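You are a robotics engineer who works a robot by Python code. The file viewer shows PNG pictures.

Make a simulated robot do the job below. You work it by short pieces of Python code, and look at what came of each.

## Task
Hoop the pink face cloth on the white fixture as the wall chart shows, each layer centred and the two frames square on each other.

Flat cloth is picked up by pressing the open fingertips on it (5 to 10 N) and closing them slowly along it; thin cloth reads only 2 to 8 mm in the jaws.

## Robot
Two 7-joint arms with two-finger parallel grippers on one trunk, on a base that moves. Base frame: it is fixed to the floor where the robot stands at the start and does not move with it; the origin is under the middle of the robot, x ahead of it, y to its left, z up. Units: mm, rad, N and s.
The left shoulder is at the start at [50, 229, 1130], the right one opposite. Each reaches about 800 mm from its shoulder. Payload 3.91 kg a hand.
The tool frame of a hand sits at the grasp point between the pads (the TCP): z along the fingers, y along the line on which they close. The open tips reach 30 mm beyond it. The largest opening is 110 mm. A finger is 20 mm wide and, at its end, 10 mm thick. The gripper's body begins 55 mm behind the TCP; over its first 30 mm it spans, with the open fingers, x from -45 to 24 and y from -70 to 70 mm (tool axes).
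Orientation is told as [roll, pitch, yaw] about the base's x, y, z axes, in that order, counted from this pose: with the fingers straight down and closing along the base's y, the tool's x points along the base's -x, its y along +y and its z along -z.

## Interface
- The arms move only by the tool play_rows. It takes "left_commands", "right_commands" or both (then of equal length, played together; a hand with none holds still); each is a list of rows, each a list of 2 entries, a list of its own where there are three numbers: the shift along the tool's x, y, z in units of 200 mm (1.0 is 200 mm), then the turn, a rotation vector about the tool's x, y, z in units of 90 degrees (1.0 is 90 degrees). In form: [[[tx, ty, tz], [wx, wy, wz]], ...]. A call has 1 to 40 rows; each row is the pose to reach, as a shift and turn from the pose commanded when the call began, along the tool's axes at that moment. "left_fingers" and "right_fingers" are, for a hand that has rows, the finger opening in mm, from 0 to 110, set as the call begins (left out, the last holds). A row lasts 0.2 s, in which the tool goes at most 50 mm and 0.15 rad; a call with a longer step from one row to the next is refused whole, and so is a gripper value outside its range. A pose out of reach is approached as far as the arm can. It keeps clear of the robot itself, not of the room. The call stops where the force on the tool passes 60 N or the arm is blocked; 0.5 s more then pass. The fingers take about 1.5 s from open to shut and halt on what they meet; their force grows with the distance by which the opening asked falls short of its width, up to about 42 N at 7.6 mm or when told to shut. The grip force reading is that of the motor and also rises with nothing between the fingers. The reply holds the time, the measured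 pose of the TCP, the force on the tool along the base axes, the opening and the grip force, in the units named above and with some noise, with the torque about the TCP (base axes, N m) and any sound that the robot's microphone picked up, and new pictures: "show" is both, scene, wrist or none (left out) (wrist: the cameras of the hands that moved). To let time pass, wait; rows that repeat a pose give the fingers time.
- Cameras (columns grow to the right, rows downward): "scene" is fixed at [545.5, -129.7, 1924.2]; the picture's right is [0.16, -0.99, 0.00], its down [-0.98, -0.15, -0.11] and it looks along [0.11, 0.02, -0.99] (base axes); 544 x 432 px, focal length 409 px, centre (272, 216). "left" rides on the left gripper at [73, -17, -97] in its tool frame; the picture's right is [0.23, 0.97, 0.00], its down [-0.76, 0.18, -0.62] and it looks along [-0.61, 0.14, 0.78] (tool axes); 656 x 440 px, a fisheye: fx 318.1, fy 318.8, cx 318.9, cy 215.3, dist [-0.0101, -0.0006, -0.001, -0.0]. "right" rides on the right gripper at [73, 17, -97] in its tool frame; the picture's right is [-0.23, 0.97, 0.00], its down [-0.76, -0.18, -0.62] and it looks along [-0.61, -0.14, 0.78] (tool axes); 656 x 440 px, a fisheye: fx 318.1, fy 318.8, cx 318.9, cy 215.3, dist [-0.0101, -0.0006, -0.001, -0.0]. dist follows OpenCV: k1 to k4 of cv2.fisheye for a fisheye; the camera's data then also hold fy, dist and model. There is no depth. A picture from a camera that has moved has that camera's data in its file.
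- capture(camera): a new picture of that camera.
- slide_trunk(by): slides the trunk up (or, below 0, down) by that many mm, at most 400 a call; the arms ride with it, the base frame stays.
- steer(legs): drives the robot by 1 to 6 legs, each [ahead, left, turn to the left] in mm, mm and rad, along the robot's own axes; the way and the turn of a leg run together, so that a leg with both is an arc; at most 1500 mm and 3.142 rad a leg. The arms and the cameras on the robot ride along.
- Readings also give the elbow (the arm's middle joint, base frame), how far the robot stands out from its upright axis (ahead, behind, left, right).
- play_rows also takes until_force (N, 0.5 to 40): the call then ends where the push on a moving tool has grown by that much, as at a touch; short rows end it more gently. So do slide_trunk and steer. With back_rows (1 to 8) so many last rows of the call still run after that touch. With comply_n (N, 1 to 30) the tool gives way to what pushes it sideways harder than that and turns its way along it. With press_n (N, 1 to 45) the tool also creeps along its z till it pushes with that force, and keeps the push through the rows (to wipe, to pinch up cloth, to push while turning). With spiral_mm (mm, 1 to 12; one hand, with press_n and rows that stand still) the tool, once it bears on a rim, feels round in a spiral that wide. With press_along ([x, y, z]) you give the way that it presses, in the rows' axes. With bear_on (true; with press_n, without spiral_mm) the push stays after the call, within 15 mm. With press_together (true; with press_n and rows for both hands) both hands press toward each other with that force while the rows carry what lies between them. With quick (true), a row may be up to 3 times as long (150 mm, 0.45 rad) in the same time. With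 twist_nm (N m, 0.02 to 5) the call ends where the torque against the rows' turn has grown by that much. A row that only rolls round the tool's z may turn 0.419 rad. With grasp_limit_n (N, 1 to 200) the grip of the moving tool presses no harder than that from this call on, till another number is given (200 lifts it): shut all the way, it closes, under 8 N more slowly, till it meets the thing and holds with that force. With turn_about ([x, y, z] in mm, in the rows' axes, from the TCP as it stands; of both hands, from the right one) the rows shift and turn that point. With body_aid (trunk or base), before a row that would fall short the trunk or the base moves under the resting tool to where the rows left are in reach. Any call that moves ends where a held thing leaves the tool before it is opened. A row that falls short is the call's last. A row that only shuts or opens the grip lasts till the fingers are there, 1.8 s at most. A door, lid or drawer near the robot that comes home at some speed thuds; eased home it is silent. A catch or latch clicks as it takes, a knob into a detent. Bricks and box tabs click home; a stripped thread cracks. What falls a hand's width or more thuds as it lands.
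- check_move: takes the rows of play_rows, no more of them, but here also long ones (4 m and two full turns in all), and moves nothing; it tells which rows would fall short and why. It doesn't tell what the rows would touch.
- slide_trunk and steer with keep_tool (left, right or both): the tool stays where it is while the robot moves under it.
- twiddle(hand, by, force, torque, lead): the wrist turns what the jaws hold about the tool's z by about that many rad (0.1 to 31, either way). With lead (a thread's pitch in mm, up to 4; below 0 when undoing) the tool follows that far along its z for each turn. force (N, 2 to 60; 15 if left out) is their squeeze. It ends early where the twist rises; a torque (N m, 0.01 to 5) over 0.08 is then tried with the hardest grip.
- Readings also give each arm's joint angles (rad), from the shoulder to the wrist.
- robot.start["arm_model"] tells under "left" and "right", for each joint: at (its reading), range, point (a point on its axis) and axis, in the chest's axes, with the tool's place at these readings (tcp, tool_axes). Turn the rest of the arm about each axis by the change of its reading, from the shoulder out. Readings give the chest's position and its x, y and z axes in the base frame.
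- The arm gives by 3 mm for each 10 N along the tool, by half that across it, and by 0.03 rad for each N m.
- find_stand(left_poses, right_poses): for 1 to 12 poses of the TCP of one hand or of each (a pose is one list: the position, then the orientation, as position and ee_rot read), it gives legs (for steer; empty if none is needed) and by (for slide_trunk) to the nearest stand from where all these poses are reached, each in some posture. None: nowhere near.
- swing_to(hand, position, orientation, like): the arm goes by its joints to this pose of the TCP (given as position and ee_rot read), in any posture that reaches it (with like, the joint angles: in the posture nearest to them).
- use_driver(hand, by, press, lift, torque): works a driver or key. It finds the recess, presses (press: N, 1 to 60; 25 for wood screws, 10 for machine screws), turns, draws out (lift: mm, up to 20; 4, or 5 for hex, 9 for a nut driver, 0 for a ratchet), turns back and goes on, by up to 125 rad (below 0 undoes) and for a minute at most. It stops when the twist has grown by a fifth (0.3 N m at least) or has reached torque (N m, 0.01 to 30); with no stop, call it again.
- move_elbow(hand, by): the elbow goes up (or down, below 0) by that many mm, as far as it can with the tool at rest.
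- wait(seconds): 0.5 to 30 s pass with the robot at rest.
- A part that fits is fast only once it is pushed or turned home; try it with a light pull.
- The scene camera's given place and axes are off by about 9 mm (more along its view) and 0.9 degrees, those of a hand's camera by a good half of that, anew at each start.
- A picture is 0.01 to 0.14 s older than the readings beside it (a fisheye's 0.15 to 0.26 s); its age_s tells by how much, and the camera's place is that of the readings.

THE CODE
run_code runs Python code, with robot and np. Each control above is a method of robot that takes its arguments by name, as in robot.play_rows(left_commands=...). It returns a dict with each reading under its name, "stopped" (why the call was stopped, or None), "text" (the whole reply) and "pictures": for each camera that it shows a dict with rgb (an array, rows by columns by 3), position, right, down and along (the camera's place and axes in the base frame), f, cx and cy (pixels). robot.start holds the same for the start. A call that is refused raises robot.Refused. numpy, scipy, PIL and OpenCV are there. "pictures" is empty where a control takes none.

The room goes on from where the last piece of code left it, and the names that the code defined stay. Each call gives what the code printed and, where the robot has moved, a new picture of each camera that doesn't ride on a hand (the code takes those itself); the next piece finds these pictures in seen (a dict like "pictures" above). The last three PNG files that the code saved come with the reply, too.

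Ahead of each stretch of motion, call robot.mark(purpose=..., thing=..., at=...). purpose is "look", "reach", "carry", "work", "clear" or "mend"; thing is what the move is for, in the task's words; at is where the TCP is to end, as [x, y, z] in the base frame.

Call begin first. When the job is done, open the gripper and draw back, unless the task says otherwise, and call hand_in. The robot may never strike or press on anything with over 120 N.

Request:
begin()

```text
The code runs in /workdir/runs/start0.
clock: 0.0
left_position: [384.7, 161.8, 1165.3]
left_ee_rot: [0.002, -0.002, 0.001]
left_force: [0.1, 0.1, 1.4]
left_wrist_torque: [0.0, -0.01, 0.01]
left_opening: 109.7
left_grasp_force: 0.0
left_joint angles: [1.913, 0.688, -1.248, 1.808, -1.15, 2.011, -1.88]
left_elbow: [285.6, 411.9, 1222.5]
right_position: [368.1, -192.6, 1148.5]
right_ee_rot: [0.0, 0.001, 0.0]
right_force: [0.3, 0.1, 0.4]
right_wrist_torque: [0.02, -0.02, 0.04]
right_opening: 109.9
right_grasp_force: 0.0
right_joint angles: [1.866, 0.812, -1.22, 1.922, -1.152, 2.011, -1.899]
right_elbow: [264.8, -441.6, 1205.7]
trunk travel left (down, up): [-350.0, 153.0]
robot x, y, heading: [1.9, -1.7, -0.002]
stands out: [429.0, 295.0, 479.0, 509.0]
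chest position: [-0.7, -1.2, 1130.4]
chest axes: [[1.0, 0.0, 0.0], [0.0, 1.0, 0.0], [0.0, 0.0, 1.0]]
at 0 s; pictures: scene
```

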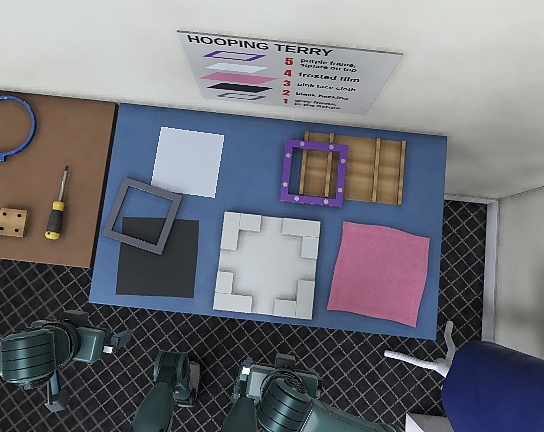

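```python
from PIL import Image
import json, os
print(os.getcwd())
print(robot.start.keys())
for k,v in robot.start.items():
    if k not in ('pictures','text'): print(k, v)
P={}
for c in ['scene','left','right']:
    r=robot.capture(camera=c)
    p=r['pictures'][c]
    P[c]=p
    print(c,{k:v for k,v in p.items() if k!='rgb'})
im=Image.fromarray(P['scene']['rgb'])
im.resize((544*3,432*3),Image.LANCZOS).save('s.png')
Image.fromarray(P['left']['rgb']).resize((1312,880),Image.LANCZOS).save('l.png')
Image.fromarray(P['right']['rgb']).resize((1312,880),Image.LANCZOS).save('r.png')
```

```text
/workdir/runs/start0
dict_keys(['stopped', 'text', 'clock', 'left_position', 'left_ee_rot', 'left_force', 'left_wrist_torque', 'left_opening', 'left_grasp_force', 'left_joint angles', 'left_elbow', 'right_position', 'right_ee_rot', 'right_force', 'right_wrist_torque', 'right_opening', 'right_grasp_force', 'right_joint angles', 'right_elbow', 'trunk travel left (down, up)', 'robot x, y, heading', 'stands out', 'chest position', 'chest axes', 'pictures', 'arm_model'])
stopped None
clock 0.0
left_position [384.7, 161.8, 1165.3]
left_ee_rot [0.002, -0.002, 0.001]
left_force [0.1, 0.1, 1.4]
left_wrist_torque [0.0, -0.01, 0.01]
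left_opening 109.7
left_grasp_force 0.0
left_joint angles [1.913, 0.688, -1.248, 1.808, -1.15, 2.011, -1.88]
left_elbow [285.6, 411.9, 1222.5]
right_position [368.1, -192.6, 1148.5]
right_ee_rot [0.0, 0.001, 0.0]
right_force [0.3, 0.1, 0.4]
right_wrist_torque [0.02, -0.02, 0.04]
right_opening 109.9
right_grasp_force 0.0
right_joint angles [1.866, 0.812, -1.22, 1.922, -1.152, 2.011, -1.899]
right_elbow [264.8, -441.6, 1205.7]
trunk travel left (down, up) [-350.0, 153.0]
robot x, y, heading [1.9, -1.7, -0.002]
stands out [429.0, 295.0, 479.0, 509.0]
chest position [-0.7, -1.2, 1130.4]
chest axes [[1.0, 0.0, 0.0], [0.0, 1.0, 0.0], [0.0, 0.0, 1.0]]
arm_model {'left': {'at': [1.9134, 0.68696, -1.24791, 1.80851, -1.15017, 2.00992, -1.88007], 'range': [[-1.15192, 2.96706], [-0.40143, 2.56563], [-2.56563, 2.56563], [0.03491, 2.51327], [-2.86234, 2.86234], [-2.00713, 2.00713], [-3.00197, 3.00197]], 'point': [[50.0, 164.6, 0.0], [50.0, 229.0, 0.0], [117.7, 288.0, 24.2], [285.0, 410.9, 90.5], [327.7, 337.0, 138.8], [383.9, 161.2, 225.6], [384.0, 161.2, 170.6]], 'axis': [[0.0, -1.0, 0.0], [-0.3359, 0.0, 0.9419], [-0.7283, -0.6341, -0.2597], [0.508, -0.2453, -0.8257], [-0.2755, 0.862, -0.4256], [0.9524, 0.3048, 0.0009], [-0.001, 0.0001, 1.0]], 'slides': [False, False, False, False, False, False, False], 'tcp': [384.1, 161.2, 35.6], 'tool_axes': [[-1.0, -0.0005, -0.001], [-0.0005, 1.0, -0.0001], [0.001, -0.0001, -1.0]]}, 'right': {'at': [1.86488, 0.81088, -1.21981, 1.92126, -1.15174, 2.00992, -1.89944], 'range': [[-1.15192, 2.96706], [-0.40143, 2.56563], [-2.56563, 2.56563], [0.03491, 2.51327], [-2.86234, 2.86234], [-2.00713, 2.00713], [-3.00197, 3.00197]], 'point': [[50.0, -164.6, 0.0], [50.0, -229.0, 0.0], [111.3, -296.4, 18.6], [265.4, -440.8, 72.4], [309.6, -367.7, 120.7], [369.2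, -193.0, 207.5], [369.2, -193.0, 152.5]], 'axis': [[0.0, -1.0, 0.0], [0.2899, 0.0, -0.9571], [0.6593, -0.7249, 0.1997], [-0.5107, -0.2368, 0.8265], [0.2919, 0.8564, 0.4258], [-0.9465, 0.3227, -0.0001], [0.0003, 0.0006, -1.0]], 'slides': [False, False, False, False, False, False, False], 'tcp': [369.2, -192.9, 17.5], 'tool_axes': [[-1.0, 0.0, -0.0003], [0.0, 1.0, 0.0006], [0.0003, 0.0006, -1.0]]}}
scene {'position': array([ 545.5, -129.7, 1924.2]), 'right': array([ 0.1557, -0.9878,  0.    ]), 'down': array([-0.9816, -0.1547, -0.1121]), 'along': array([ 0.1108,  0.0175, -0.9937]), 'f': 408.8, 'cx': 272.0, 'cy': 216.0, 'age_s': 0.11}
left {'position': array([ 309.6,  143.7, 1262.7]), 'right': array([-0.2277,  0.9737, -0.0011]), 'down': array([0.7602, 0.1785, 0.6247]), 'along': array([ 0.6085,  0.1413, -0.7809]), 'f': 318.1, 'cx': 318.9, 'cy': 215.3, 'fy': 318.8, 'dist': array([-0.0101, -0.0006, -0.001 , -0.    ]), 'model': 'fisheye', 'age_s': 0.221}
right {'position': array([ 295.6, -175.4, 1243.6]), 'right': array([ 2.268e-01,  9.740e-01, -5.000e-04]), 'down': array([ 0.7611, -0.1769,  0.624 ]), 'along': array([ 0.6077, -0.1418, -0.7814]), 'f': 318.1, 'cx': 318.9, 'cy': 215.3, 'fy': 318.8, 'dist': array([-0.0101, -0.0006, -0.001 , -0.    ]), 'model': 'fisheye', 'age_s': 0.186}
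at 0 s; pictures: s.png, l.png, r.png
```

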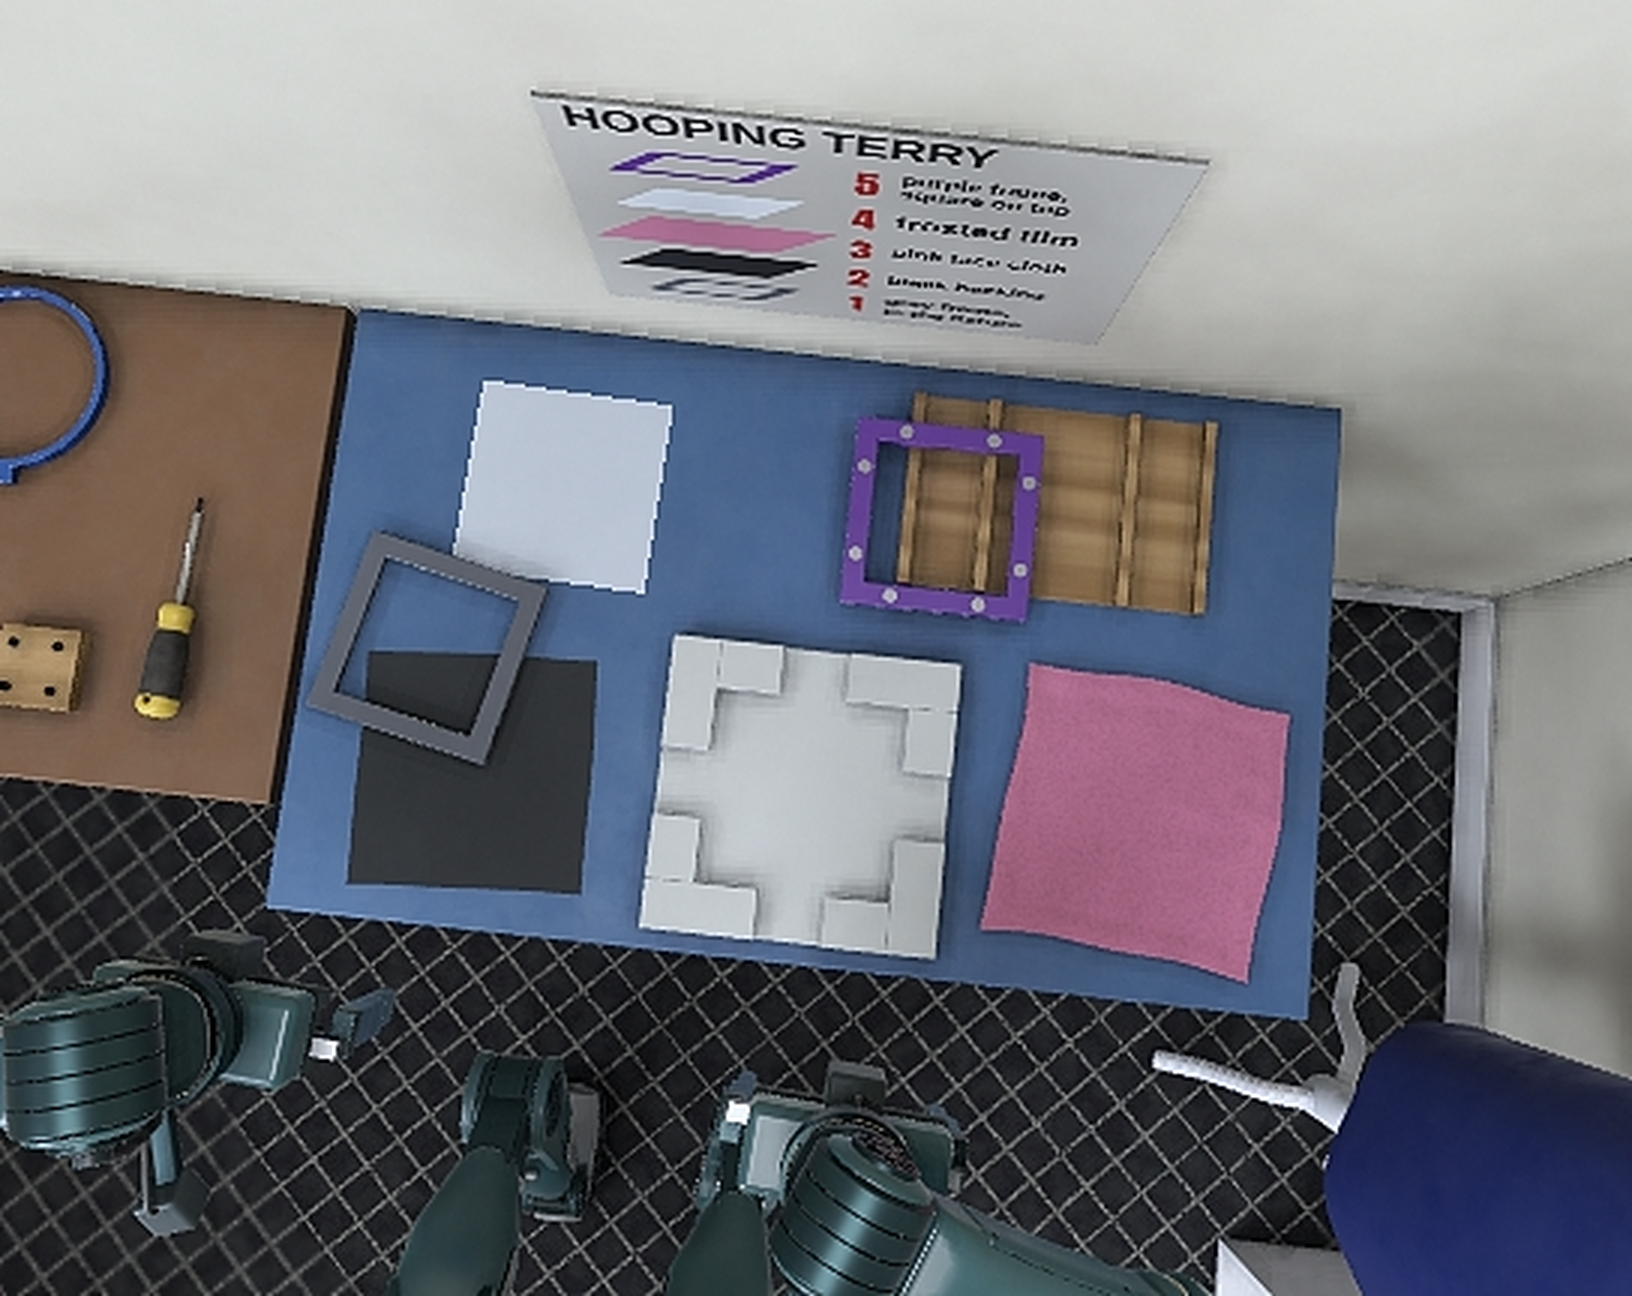

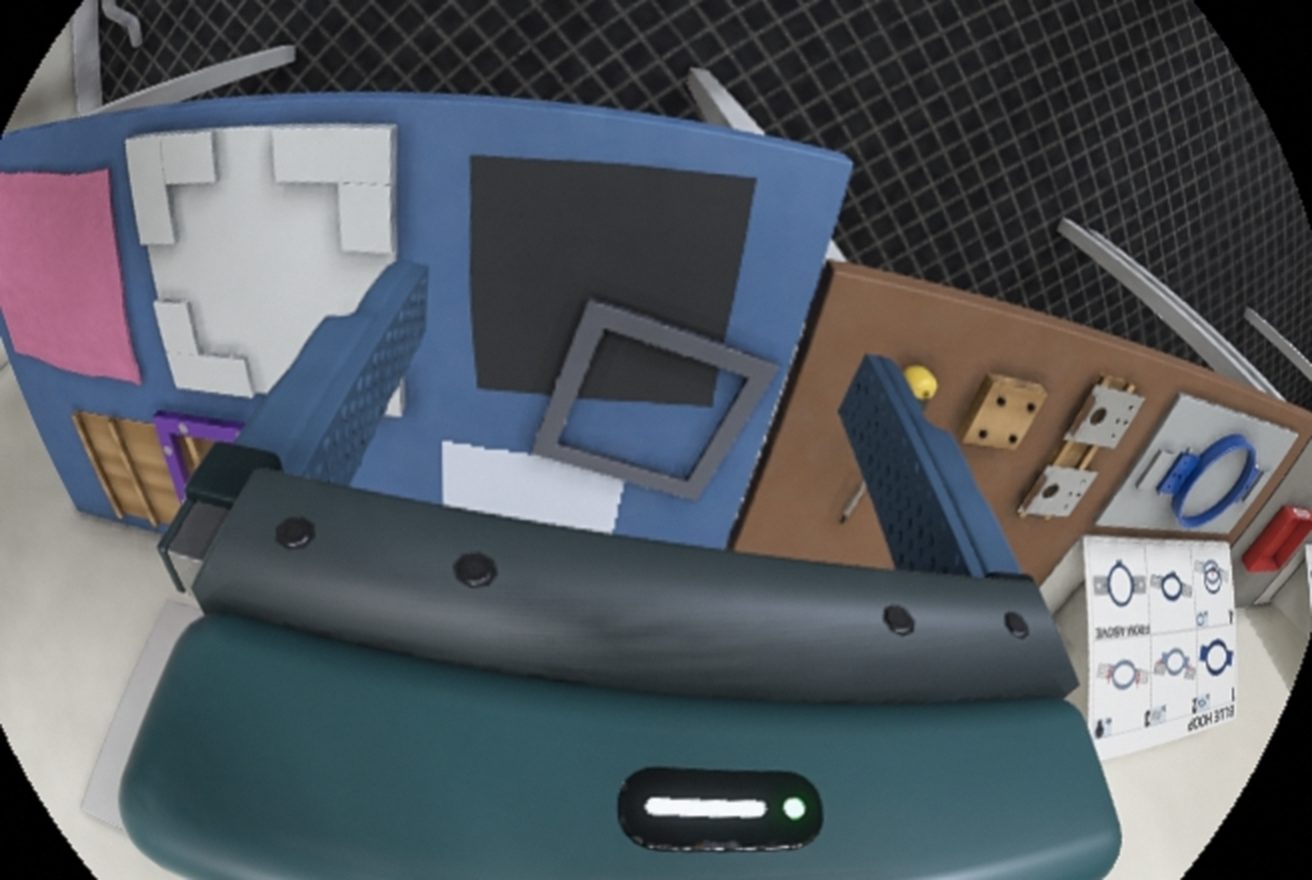

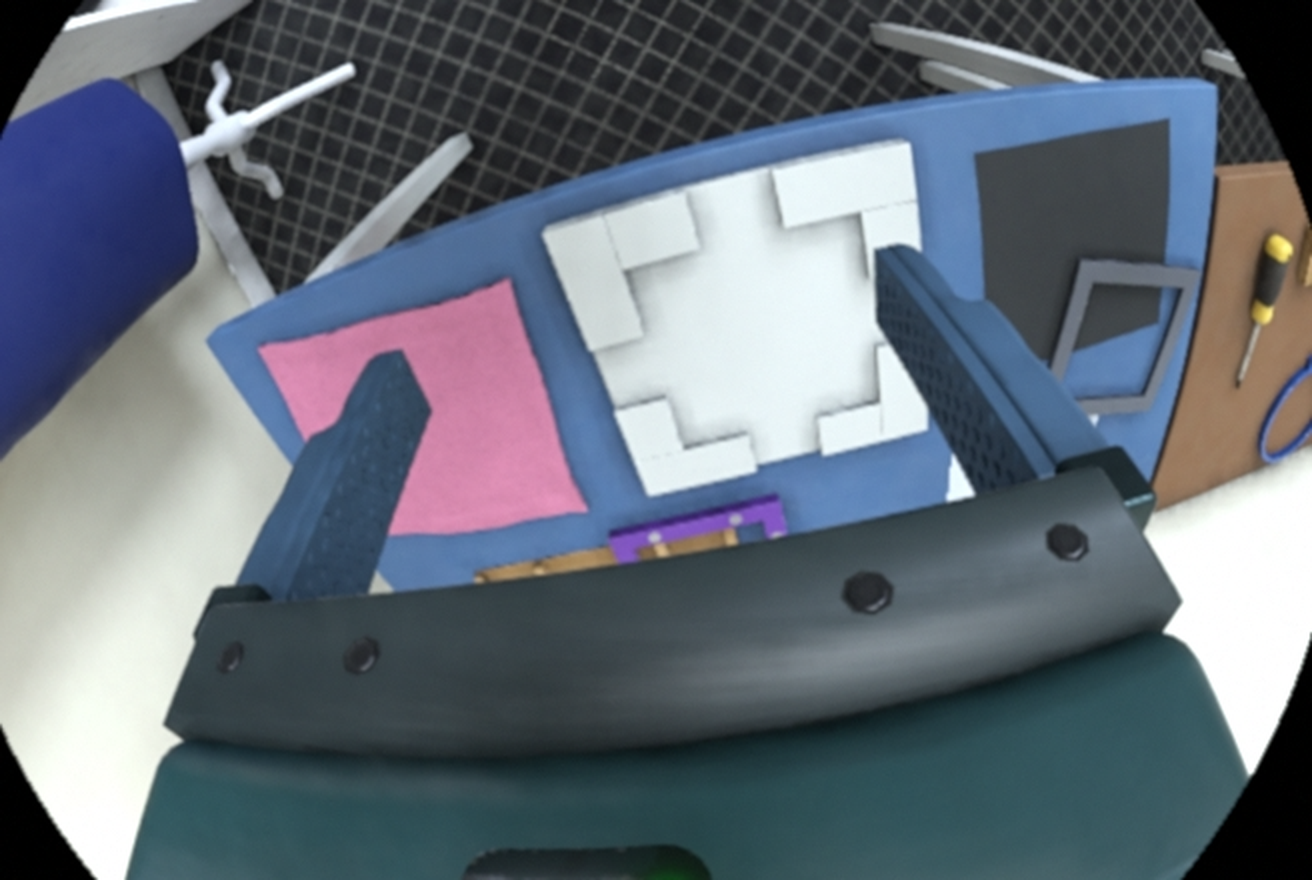

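```python
import cv2
from scipy.spatial.transform import Rotation as Rot
from scipy.optimize import least_squares
def ray(p,u,v):
    if p.get('model')=='fisheye':
        x=(u-p['cx'])/p['f']; y=(v-p['cy'])/p['fy']
        td=np.hypot(x,y); t=td; k=p['dist']
        for _ in range(10):
            t=td/(1+k[0]*t**2+k[1]*t**4+k[2]*t**6+k[3]*t**8)
        s=np.sin(t)/max(td,1e-9)
        d=np.array([x*s,y*s,np.cos(t)])
    else:
        d=np.array([(u-p['cx'])/p['f'],(v-p['cy'])/p['f'],1.0])
    w=d[0]*np.array(p['right'])+d[1]*np.array(p['down'])+d[2]*np.array(p['along'])
    return w/np.linalg.norm(w)
def proj(p,X):
    X=np.asarray(X,float); D=X-np.array(p['position'])
    x=D@np.array(p['right']); y=D@np.array(p['down']); z=D@np.array(p['along'])
    if p.get('model')=='fisheye':
        r=np.hypot(x,y); t=np.arctan2(r,z); k=p['dist']
        td=t*(1+k[0]*t**2+k[1]*t**4+k[2]*t**6+k[3]*t**8)
        s=td/np.maximum(r,1e-9)
        return np.stack([p['cx']+p['f']*x*s,p['cy']+p['fy']*y*s],-1)
    return np.stack([p['cx']+p['f']*x/z,p['cy']+p['f']*y/z],-1)
def onz(p,u,v,z):
    d=ray(p,u,v); o=np.array(p['position']); return o+d*(z-o[2])/d[2]
def tri(obs):
    A=np.zeros((3,3)); b=np.zeros(3)
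    for p,u,v in obs:
        d=ray(p,u,v); M=np.eye(3)-np.outer(d,d); A+=M; b+=M@np.array(p['position'])
    X=np.linalg.solve(A,b)
    return X,[np.round(proj(p,X)-[u,v],1) for p,u,v in obs]
def crop(p,x0,y0,x1,y1,s,name,grid=10):
    from PIL import ImageDraw
    im=Image.fromarray(p['rgb']).crop((x0,y0,x1,y1)).resize(((x1-x0)*s,(y1-y0)*s),Image.BICUBIC)
    d=ImageDraw.Draw(im)
    if grid:
        for x in range((x0//grid+1)*grid,x1,grid):
            d.line([((x-x0+.5)*s,0),((x-x0+.5)*s,8)],fill=(255,255,0)); d.text(((x-x0+.5)*s-8,9),str(x),fill=(255,255,0))
        for y in range((y0//grid+1)*grid,y1,grid):
            d.line([(0,(y-y0+.5)*s),(8,(y-y0+.5)*s)],fill=(255,255,0)); d.text((10,(y-y0+.5)*s-5),str(y),fill=(255,255,0))
    im.save(name)
def ortho(p,z,x0,x1,y0,y1,s=2.0,name=None,grid=50):
    # picture: up = +x, right = -y
    H=int((x1-x0)*s); W=int((y1-y0)*s)
    xs=x1-(np.arange(H)+.5)/s; ys=y1-(np.arange(W)+.5)/s
    X,Y=np.meshgrid(xs,ys,indexing='ij')
    uv=proj(p,np.stack([X,Y,np.full_like(X,z)],-1)).astype(np.float32)
    im=cv2.remap(p['rgb'],uv[...,0],uv[...,1],cv2.INTER_CUBIC)
    if name:
        from PIL import ImageDraw
        I=Image.fromarray(im); d=ImageDraw.Draw(I,'RGBA')
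        if grid:
            for x in range(int(np.ceil(x0/grid))*grid,int(x1),grid):
                d.line([(0,(x1-x)*s),(W,(x1-x)*s)],fill=(255,255,0,70)); d.text((2,(x1-x)*s),str(x),fill=(255,255,0))
            for y in range(int(np.ceil(y0/grid))*grid,int(y1),grid):
                d.line([((y1-y)*s,0),((y1-y)*s,H)],fill=(255,255,0,70)); d.text(((y1-y)*s+2,2),str(y),fill=(255,255,0))
        I.save(name)
    return im
# average many scene pictures
def avgcap(c,n=6):
    ims=[]
    for i in range(n):
        p=robot.capture(camera=c)['pictures'][c]; ims.append(p['rgb'].astype(float))
    p=dict(p); p['rgb']=np.clip(np.mean(ims,0)+.5,0,255).astype(np.uint8); return p
S0=avgcap('scene'); L0=avgcap('left'); R0=avgcap('right')
src=np.float32([[177,30.5],[403,53.5],[366,114.5],[203,97.5]]); dst=np.float32([[0,0],[1200,0],[1200,900],[0,900]])
Image.fromarray(cv2.warpPerspective(S0['rgb'],cv2.getPerspectiveTransform(src,dst),(1200,900),flags=cv2.INTER_CUBIC)).save('chart.png')
crop(S0,80,100,260,320,7,'a.png'); crop(S0,200,110,450,340,6,'b.png')
print(robot.capture(camera='scene')['text'])
```

```text
taken
at 0 s; pictures: chart.png, a.png, b.png
```

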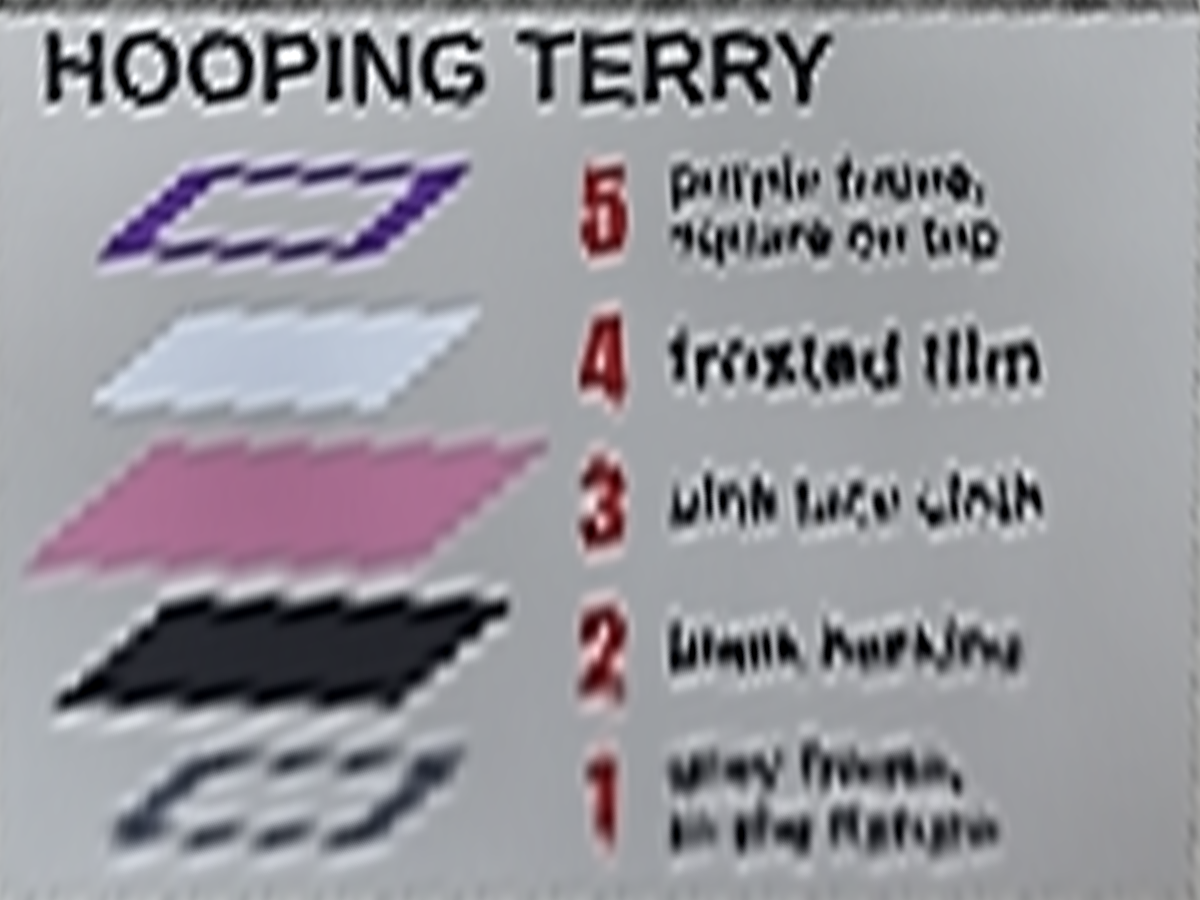

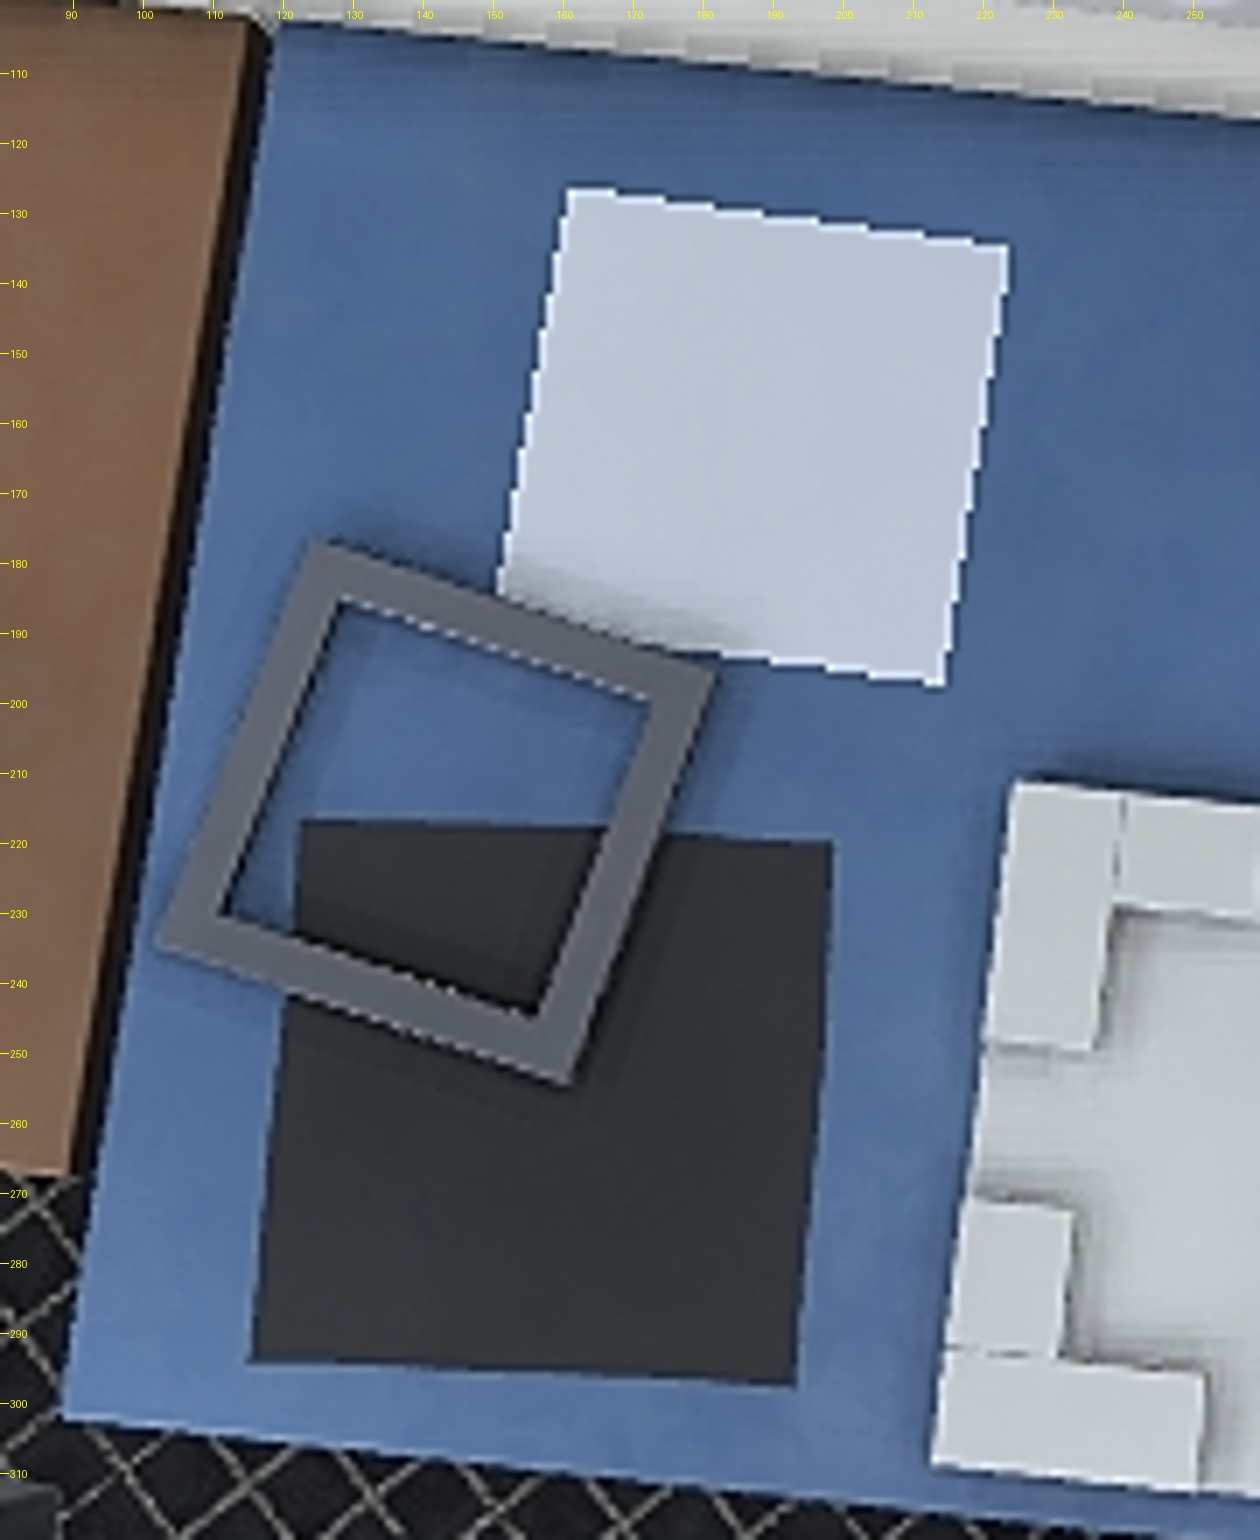

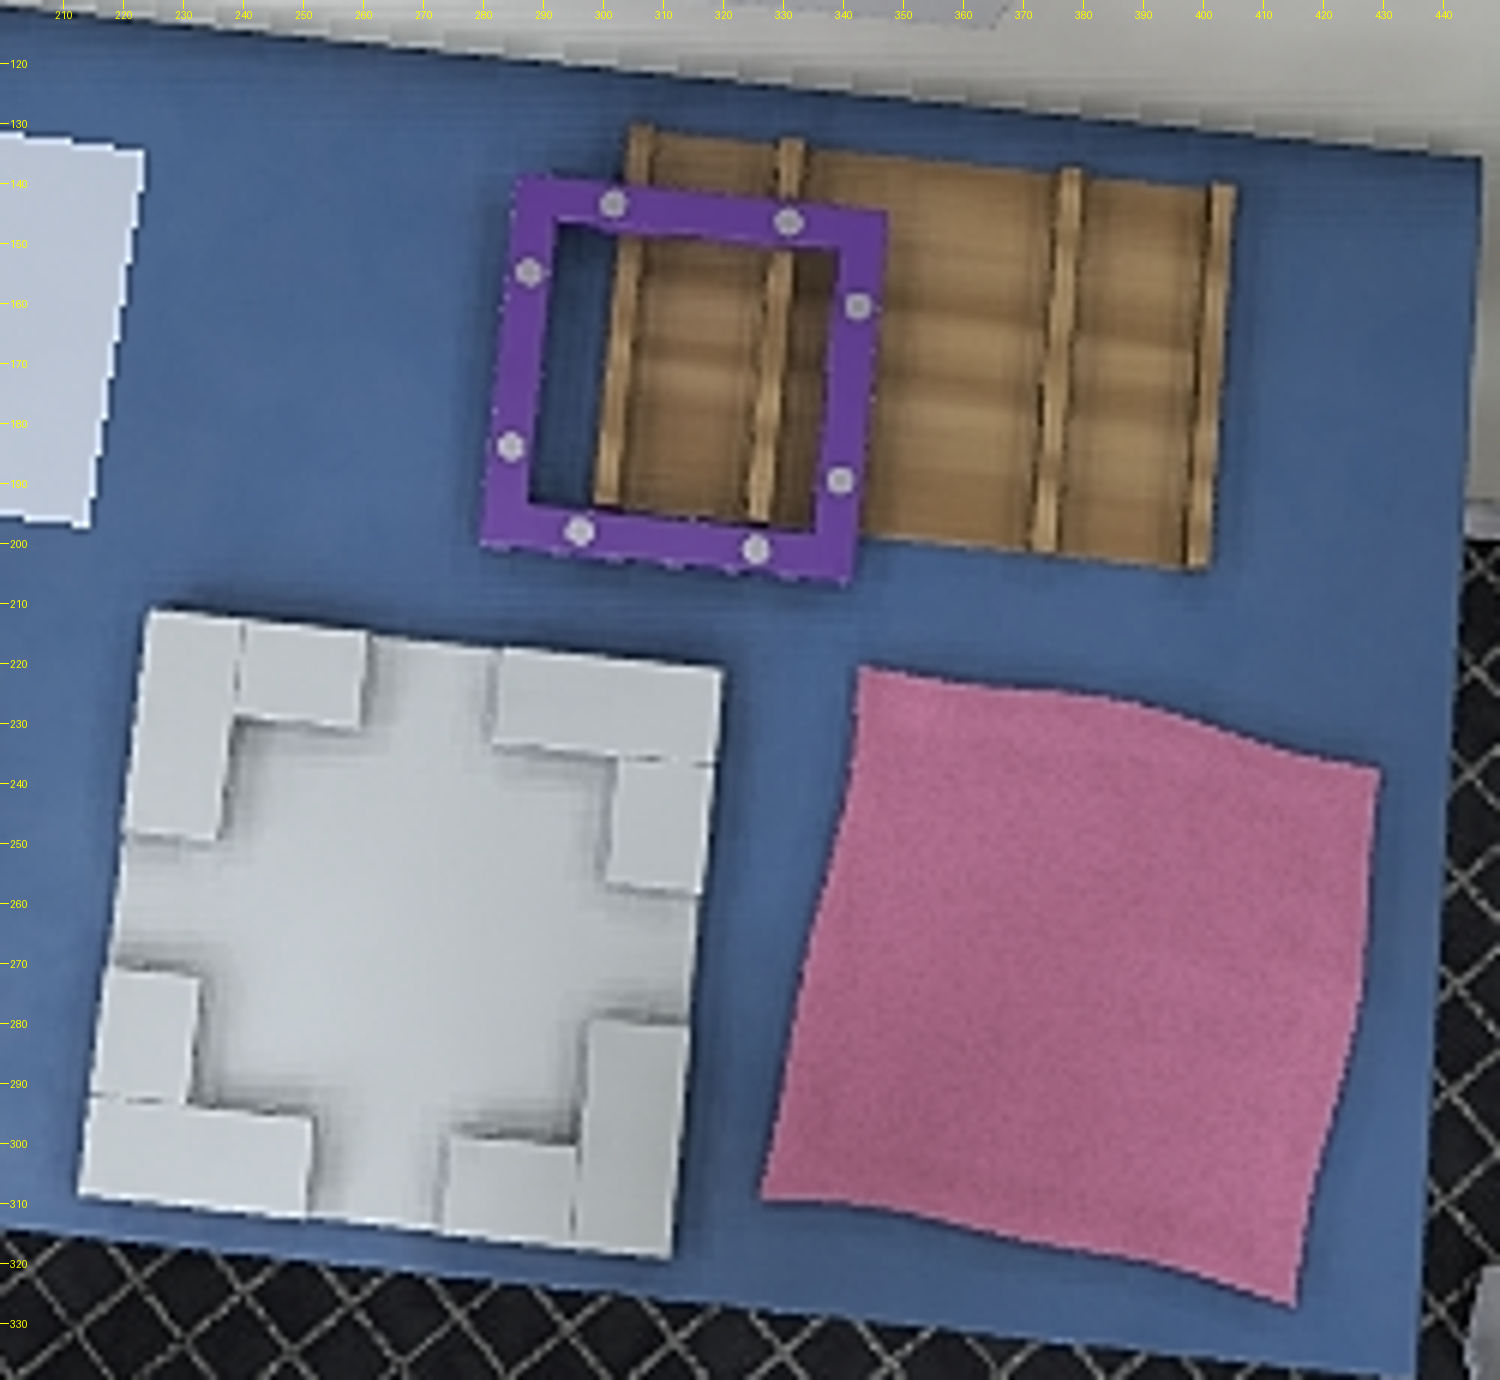

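```python
crop(L0,210,40,440,290,6,'a.png'); crop(L0,0,40,230,270,6,'b.png'); crop(R0,250,50,490,300,6,'c.png')
```

```text
at 0 s; pictures: a.png, b.png, c.png
```

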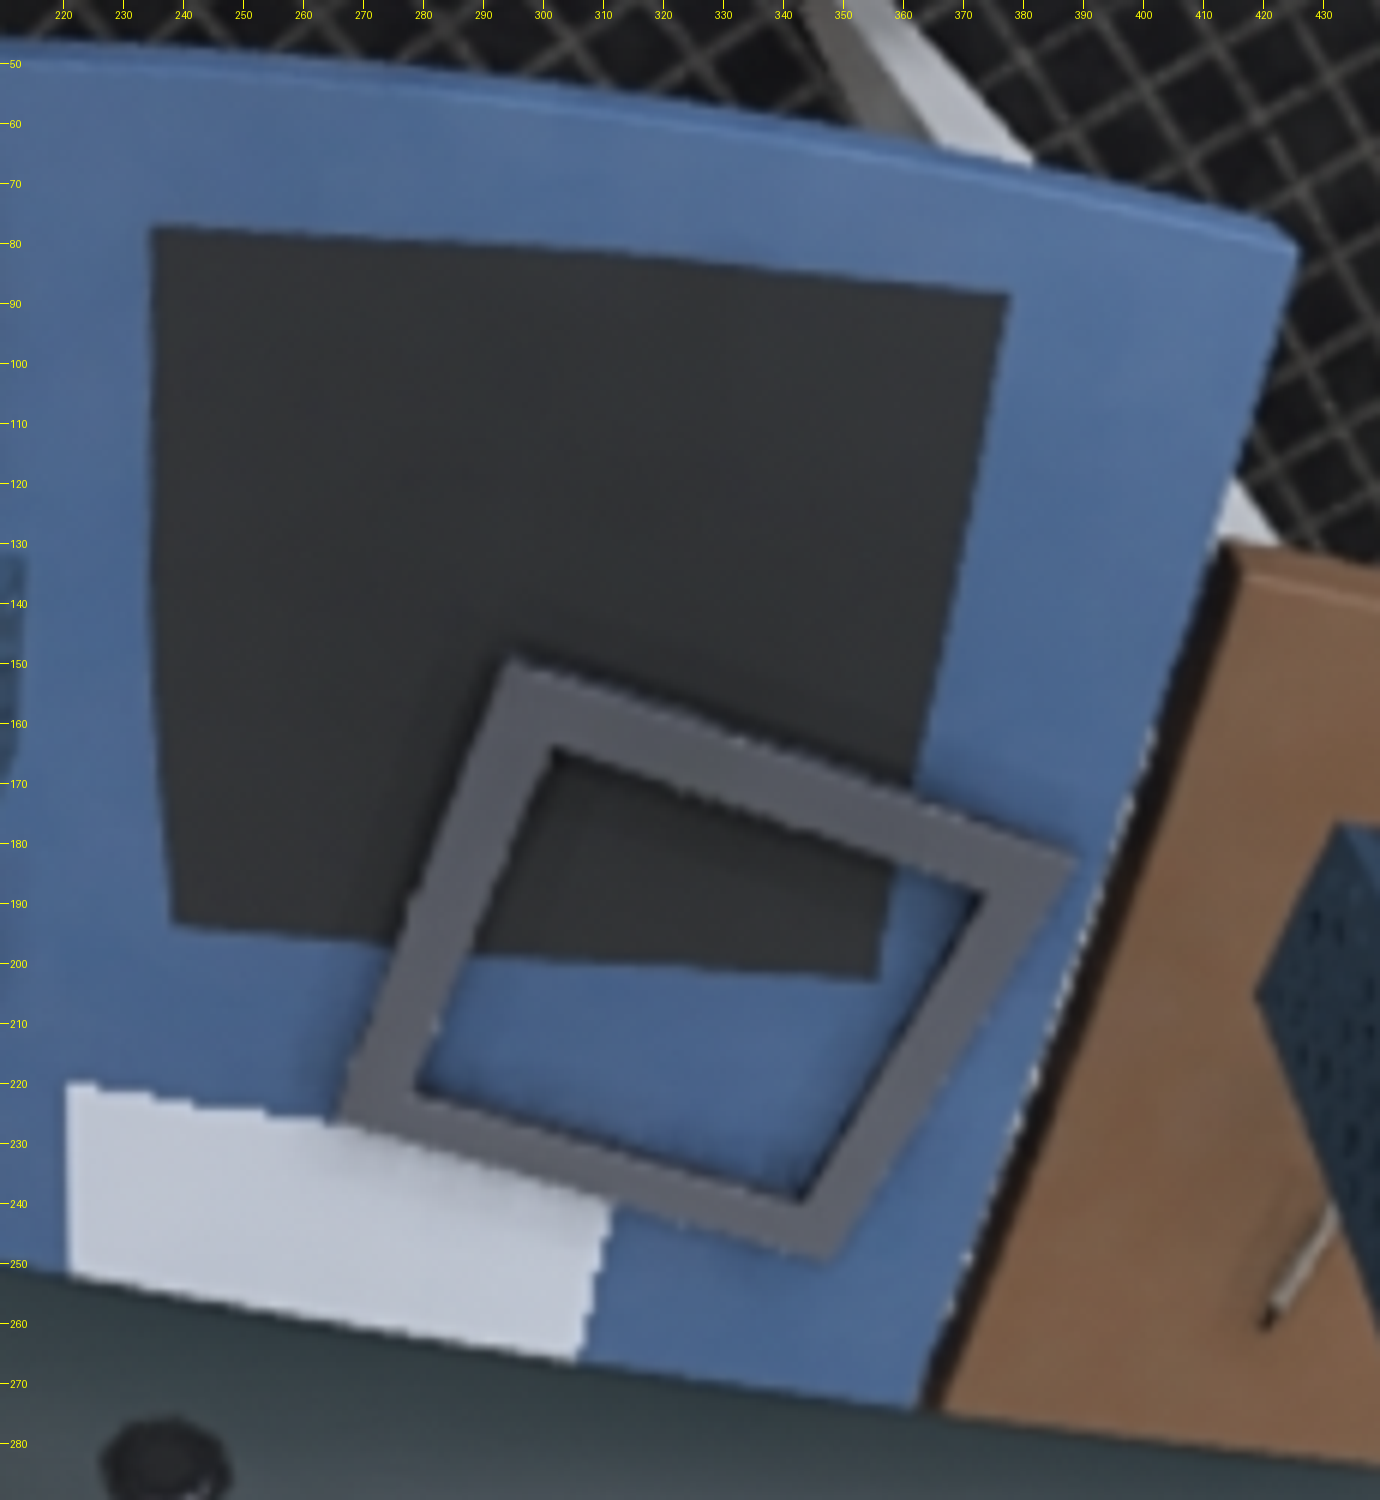

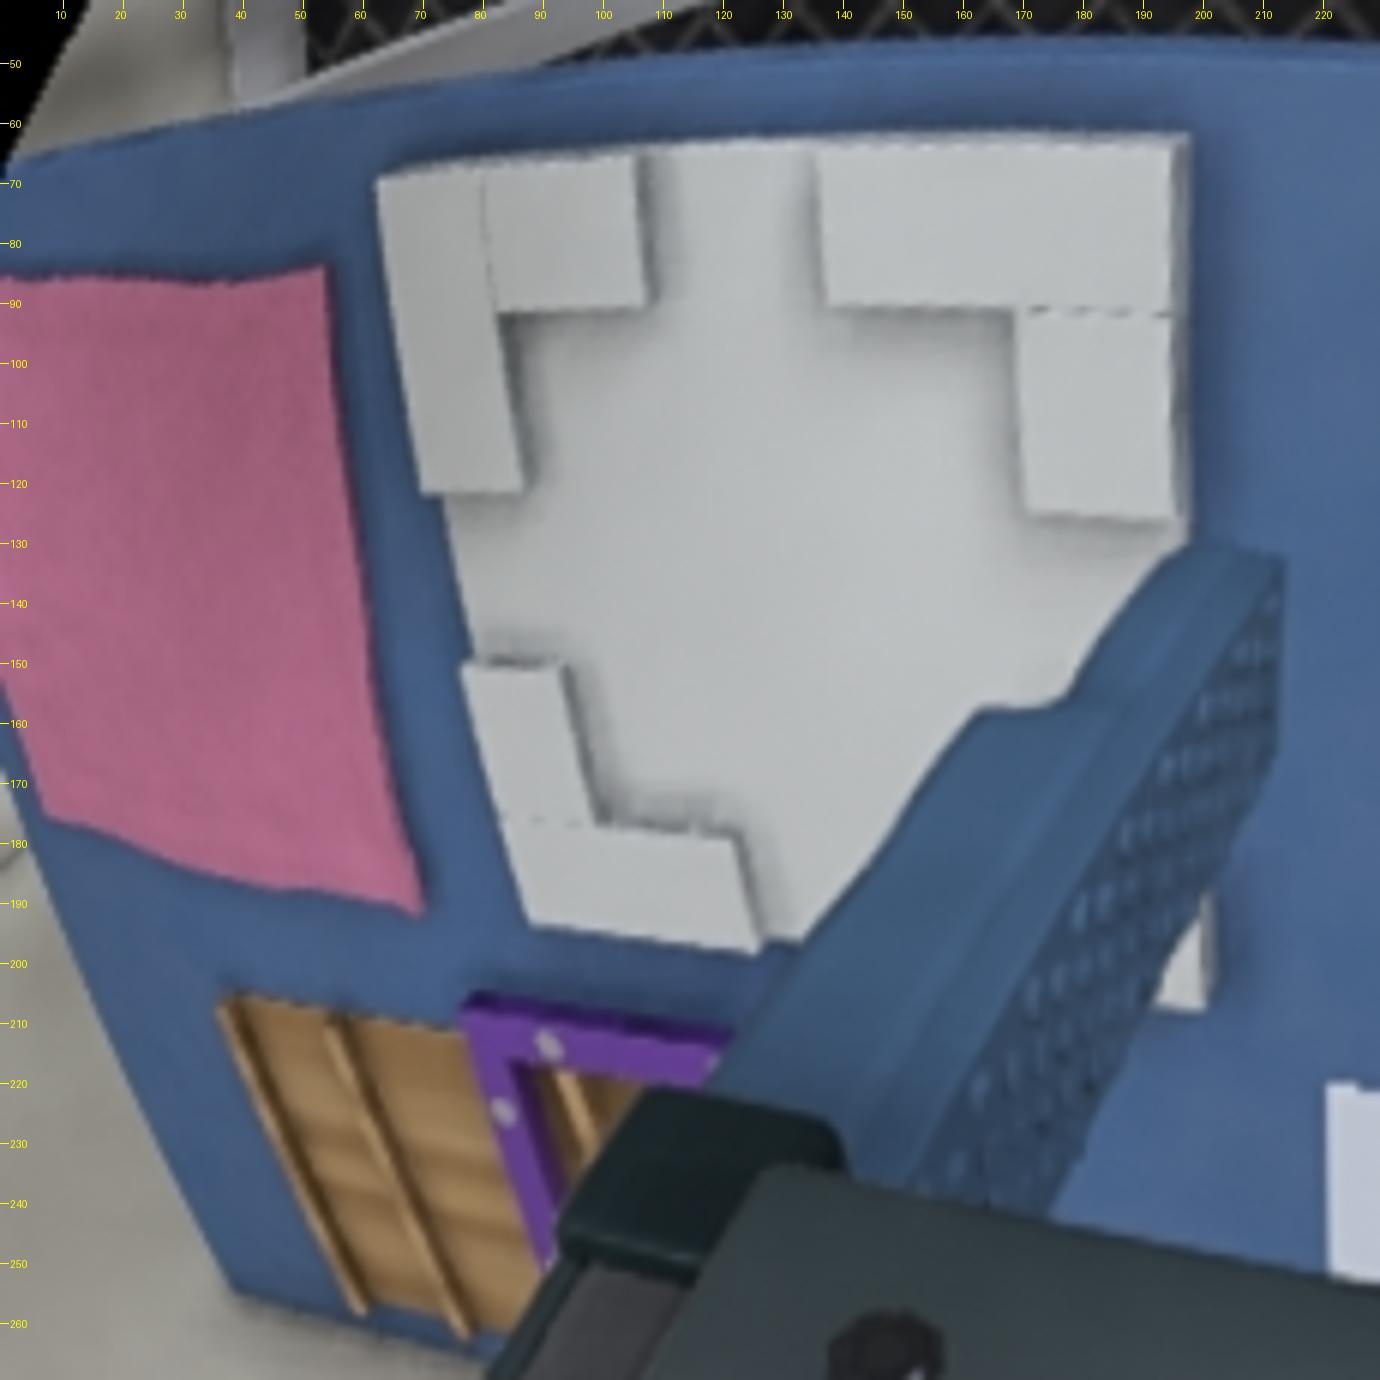

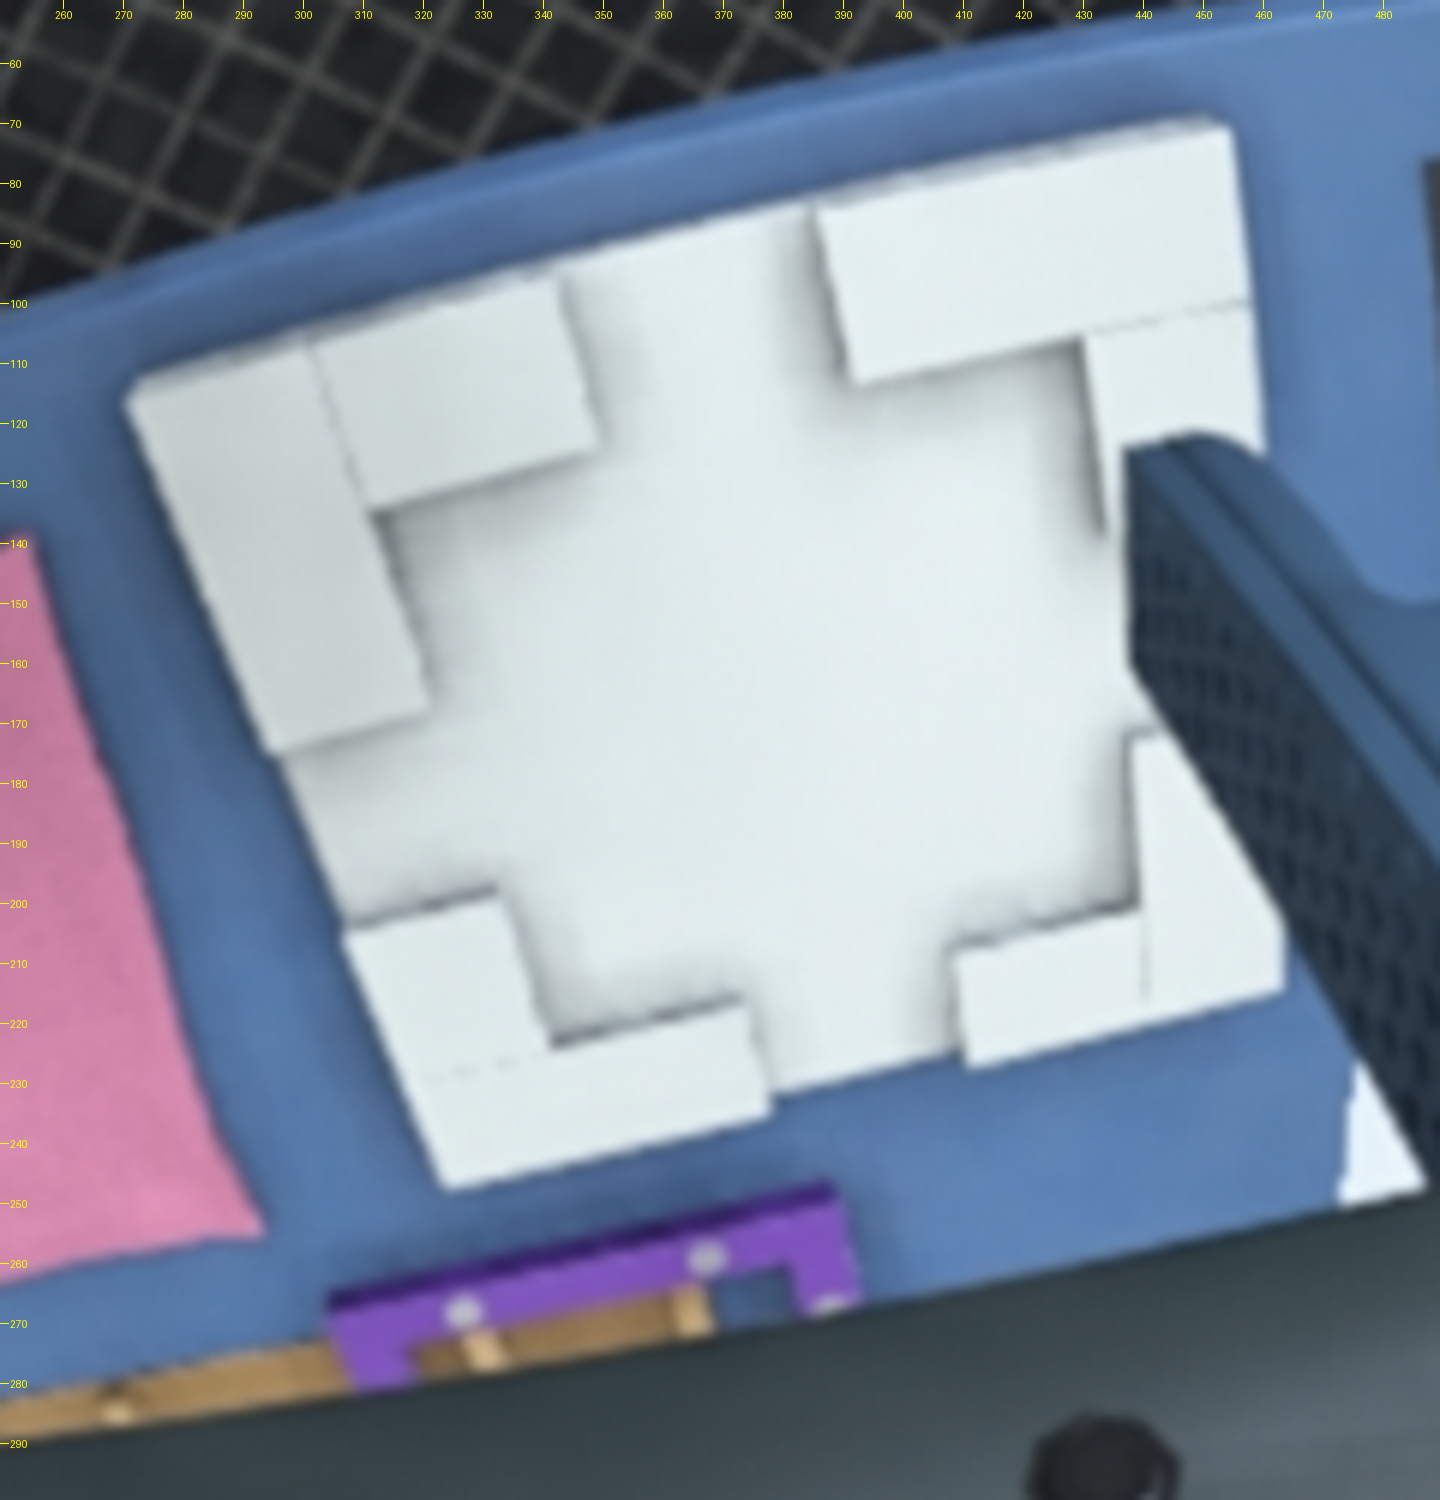

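```python
crop(R0,470,30,630,260,7,'a.png'); crop(R0,90,120,320,310,6,'b.png')
```

```text
at 0 s; pictures: a.png, b.png
```

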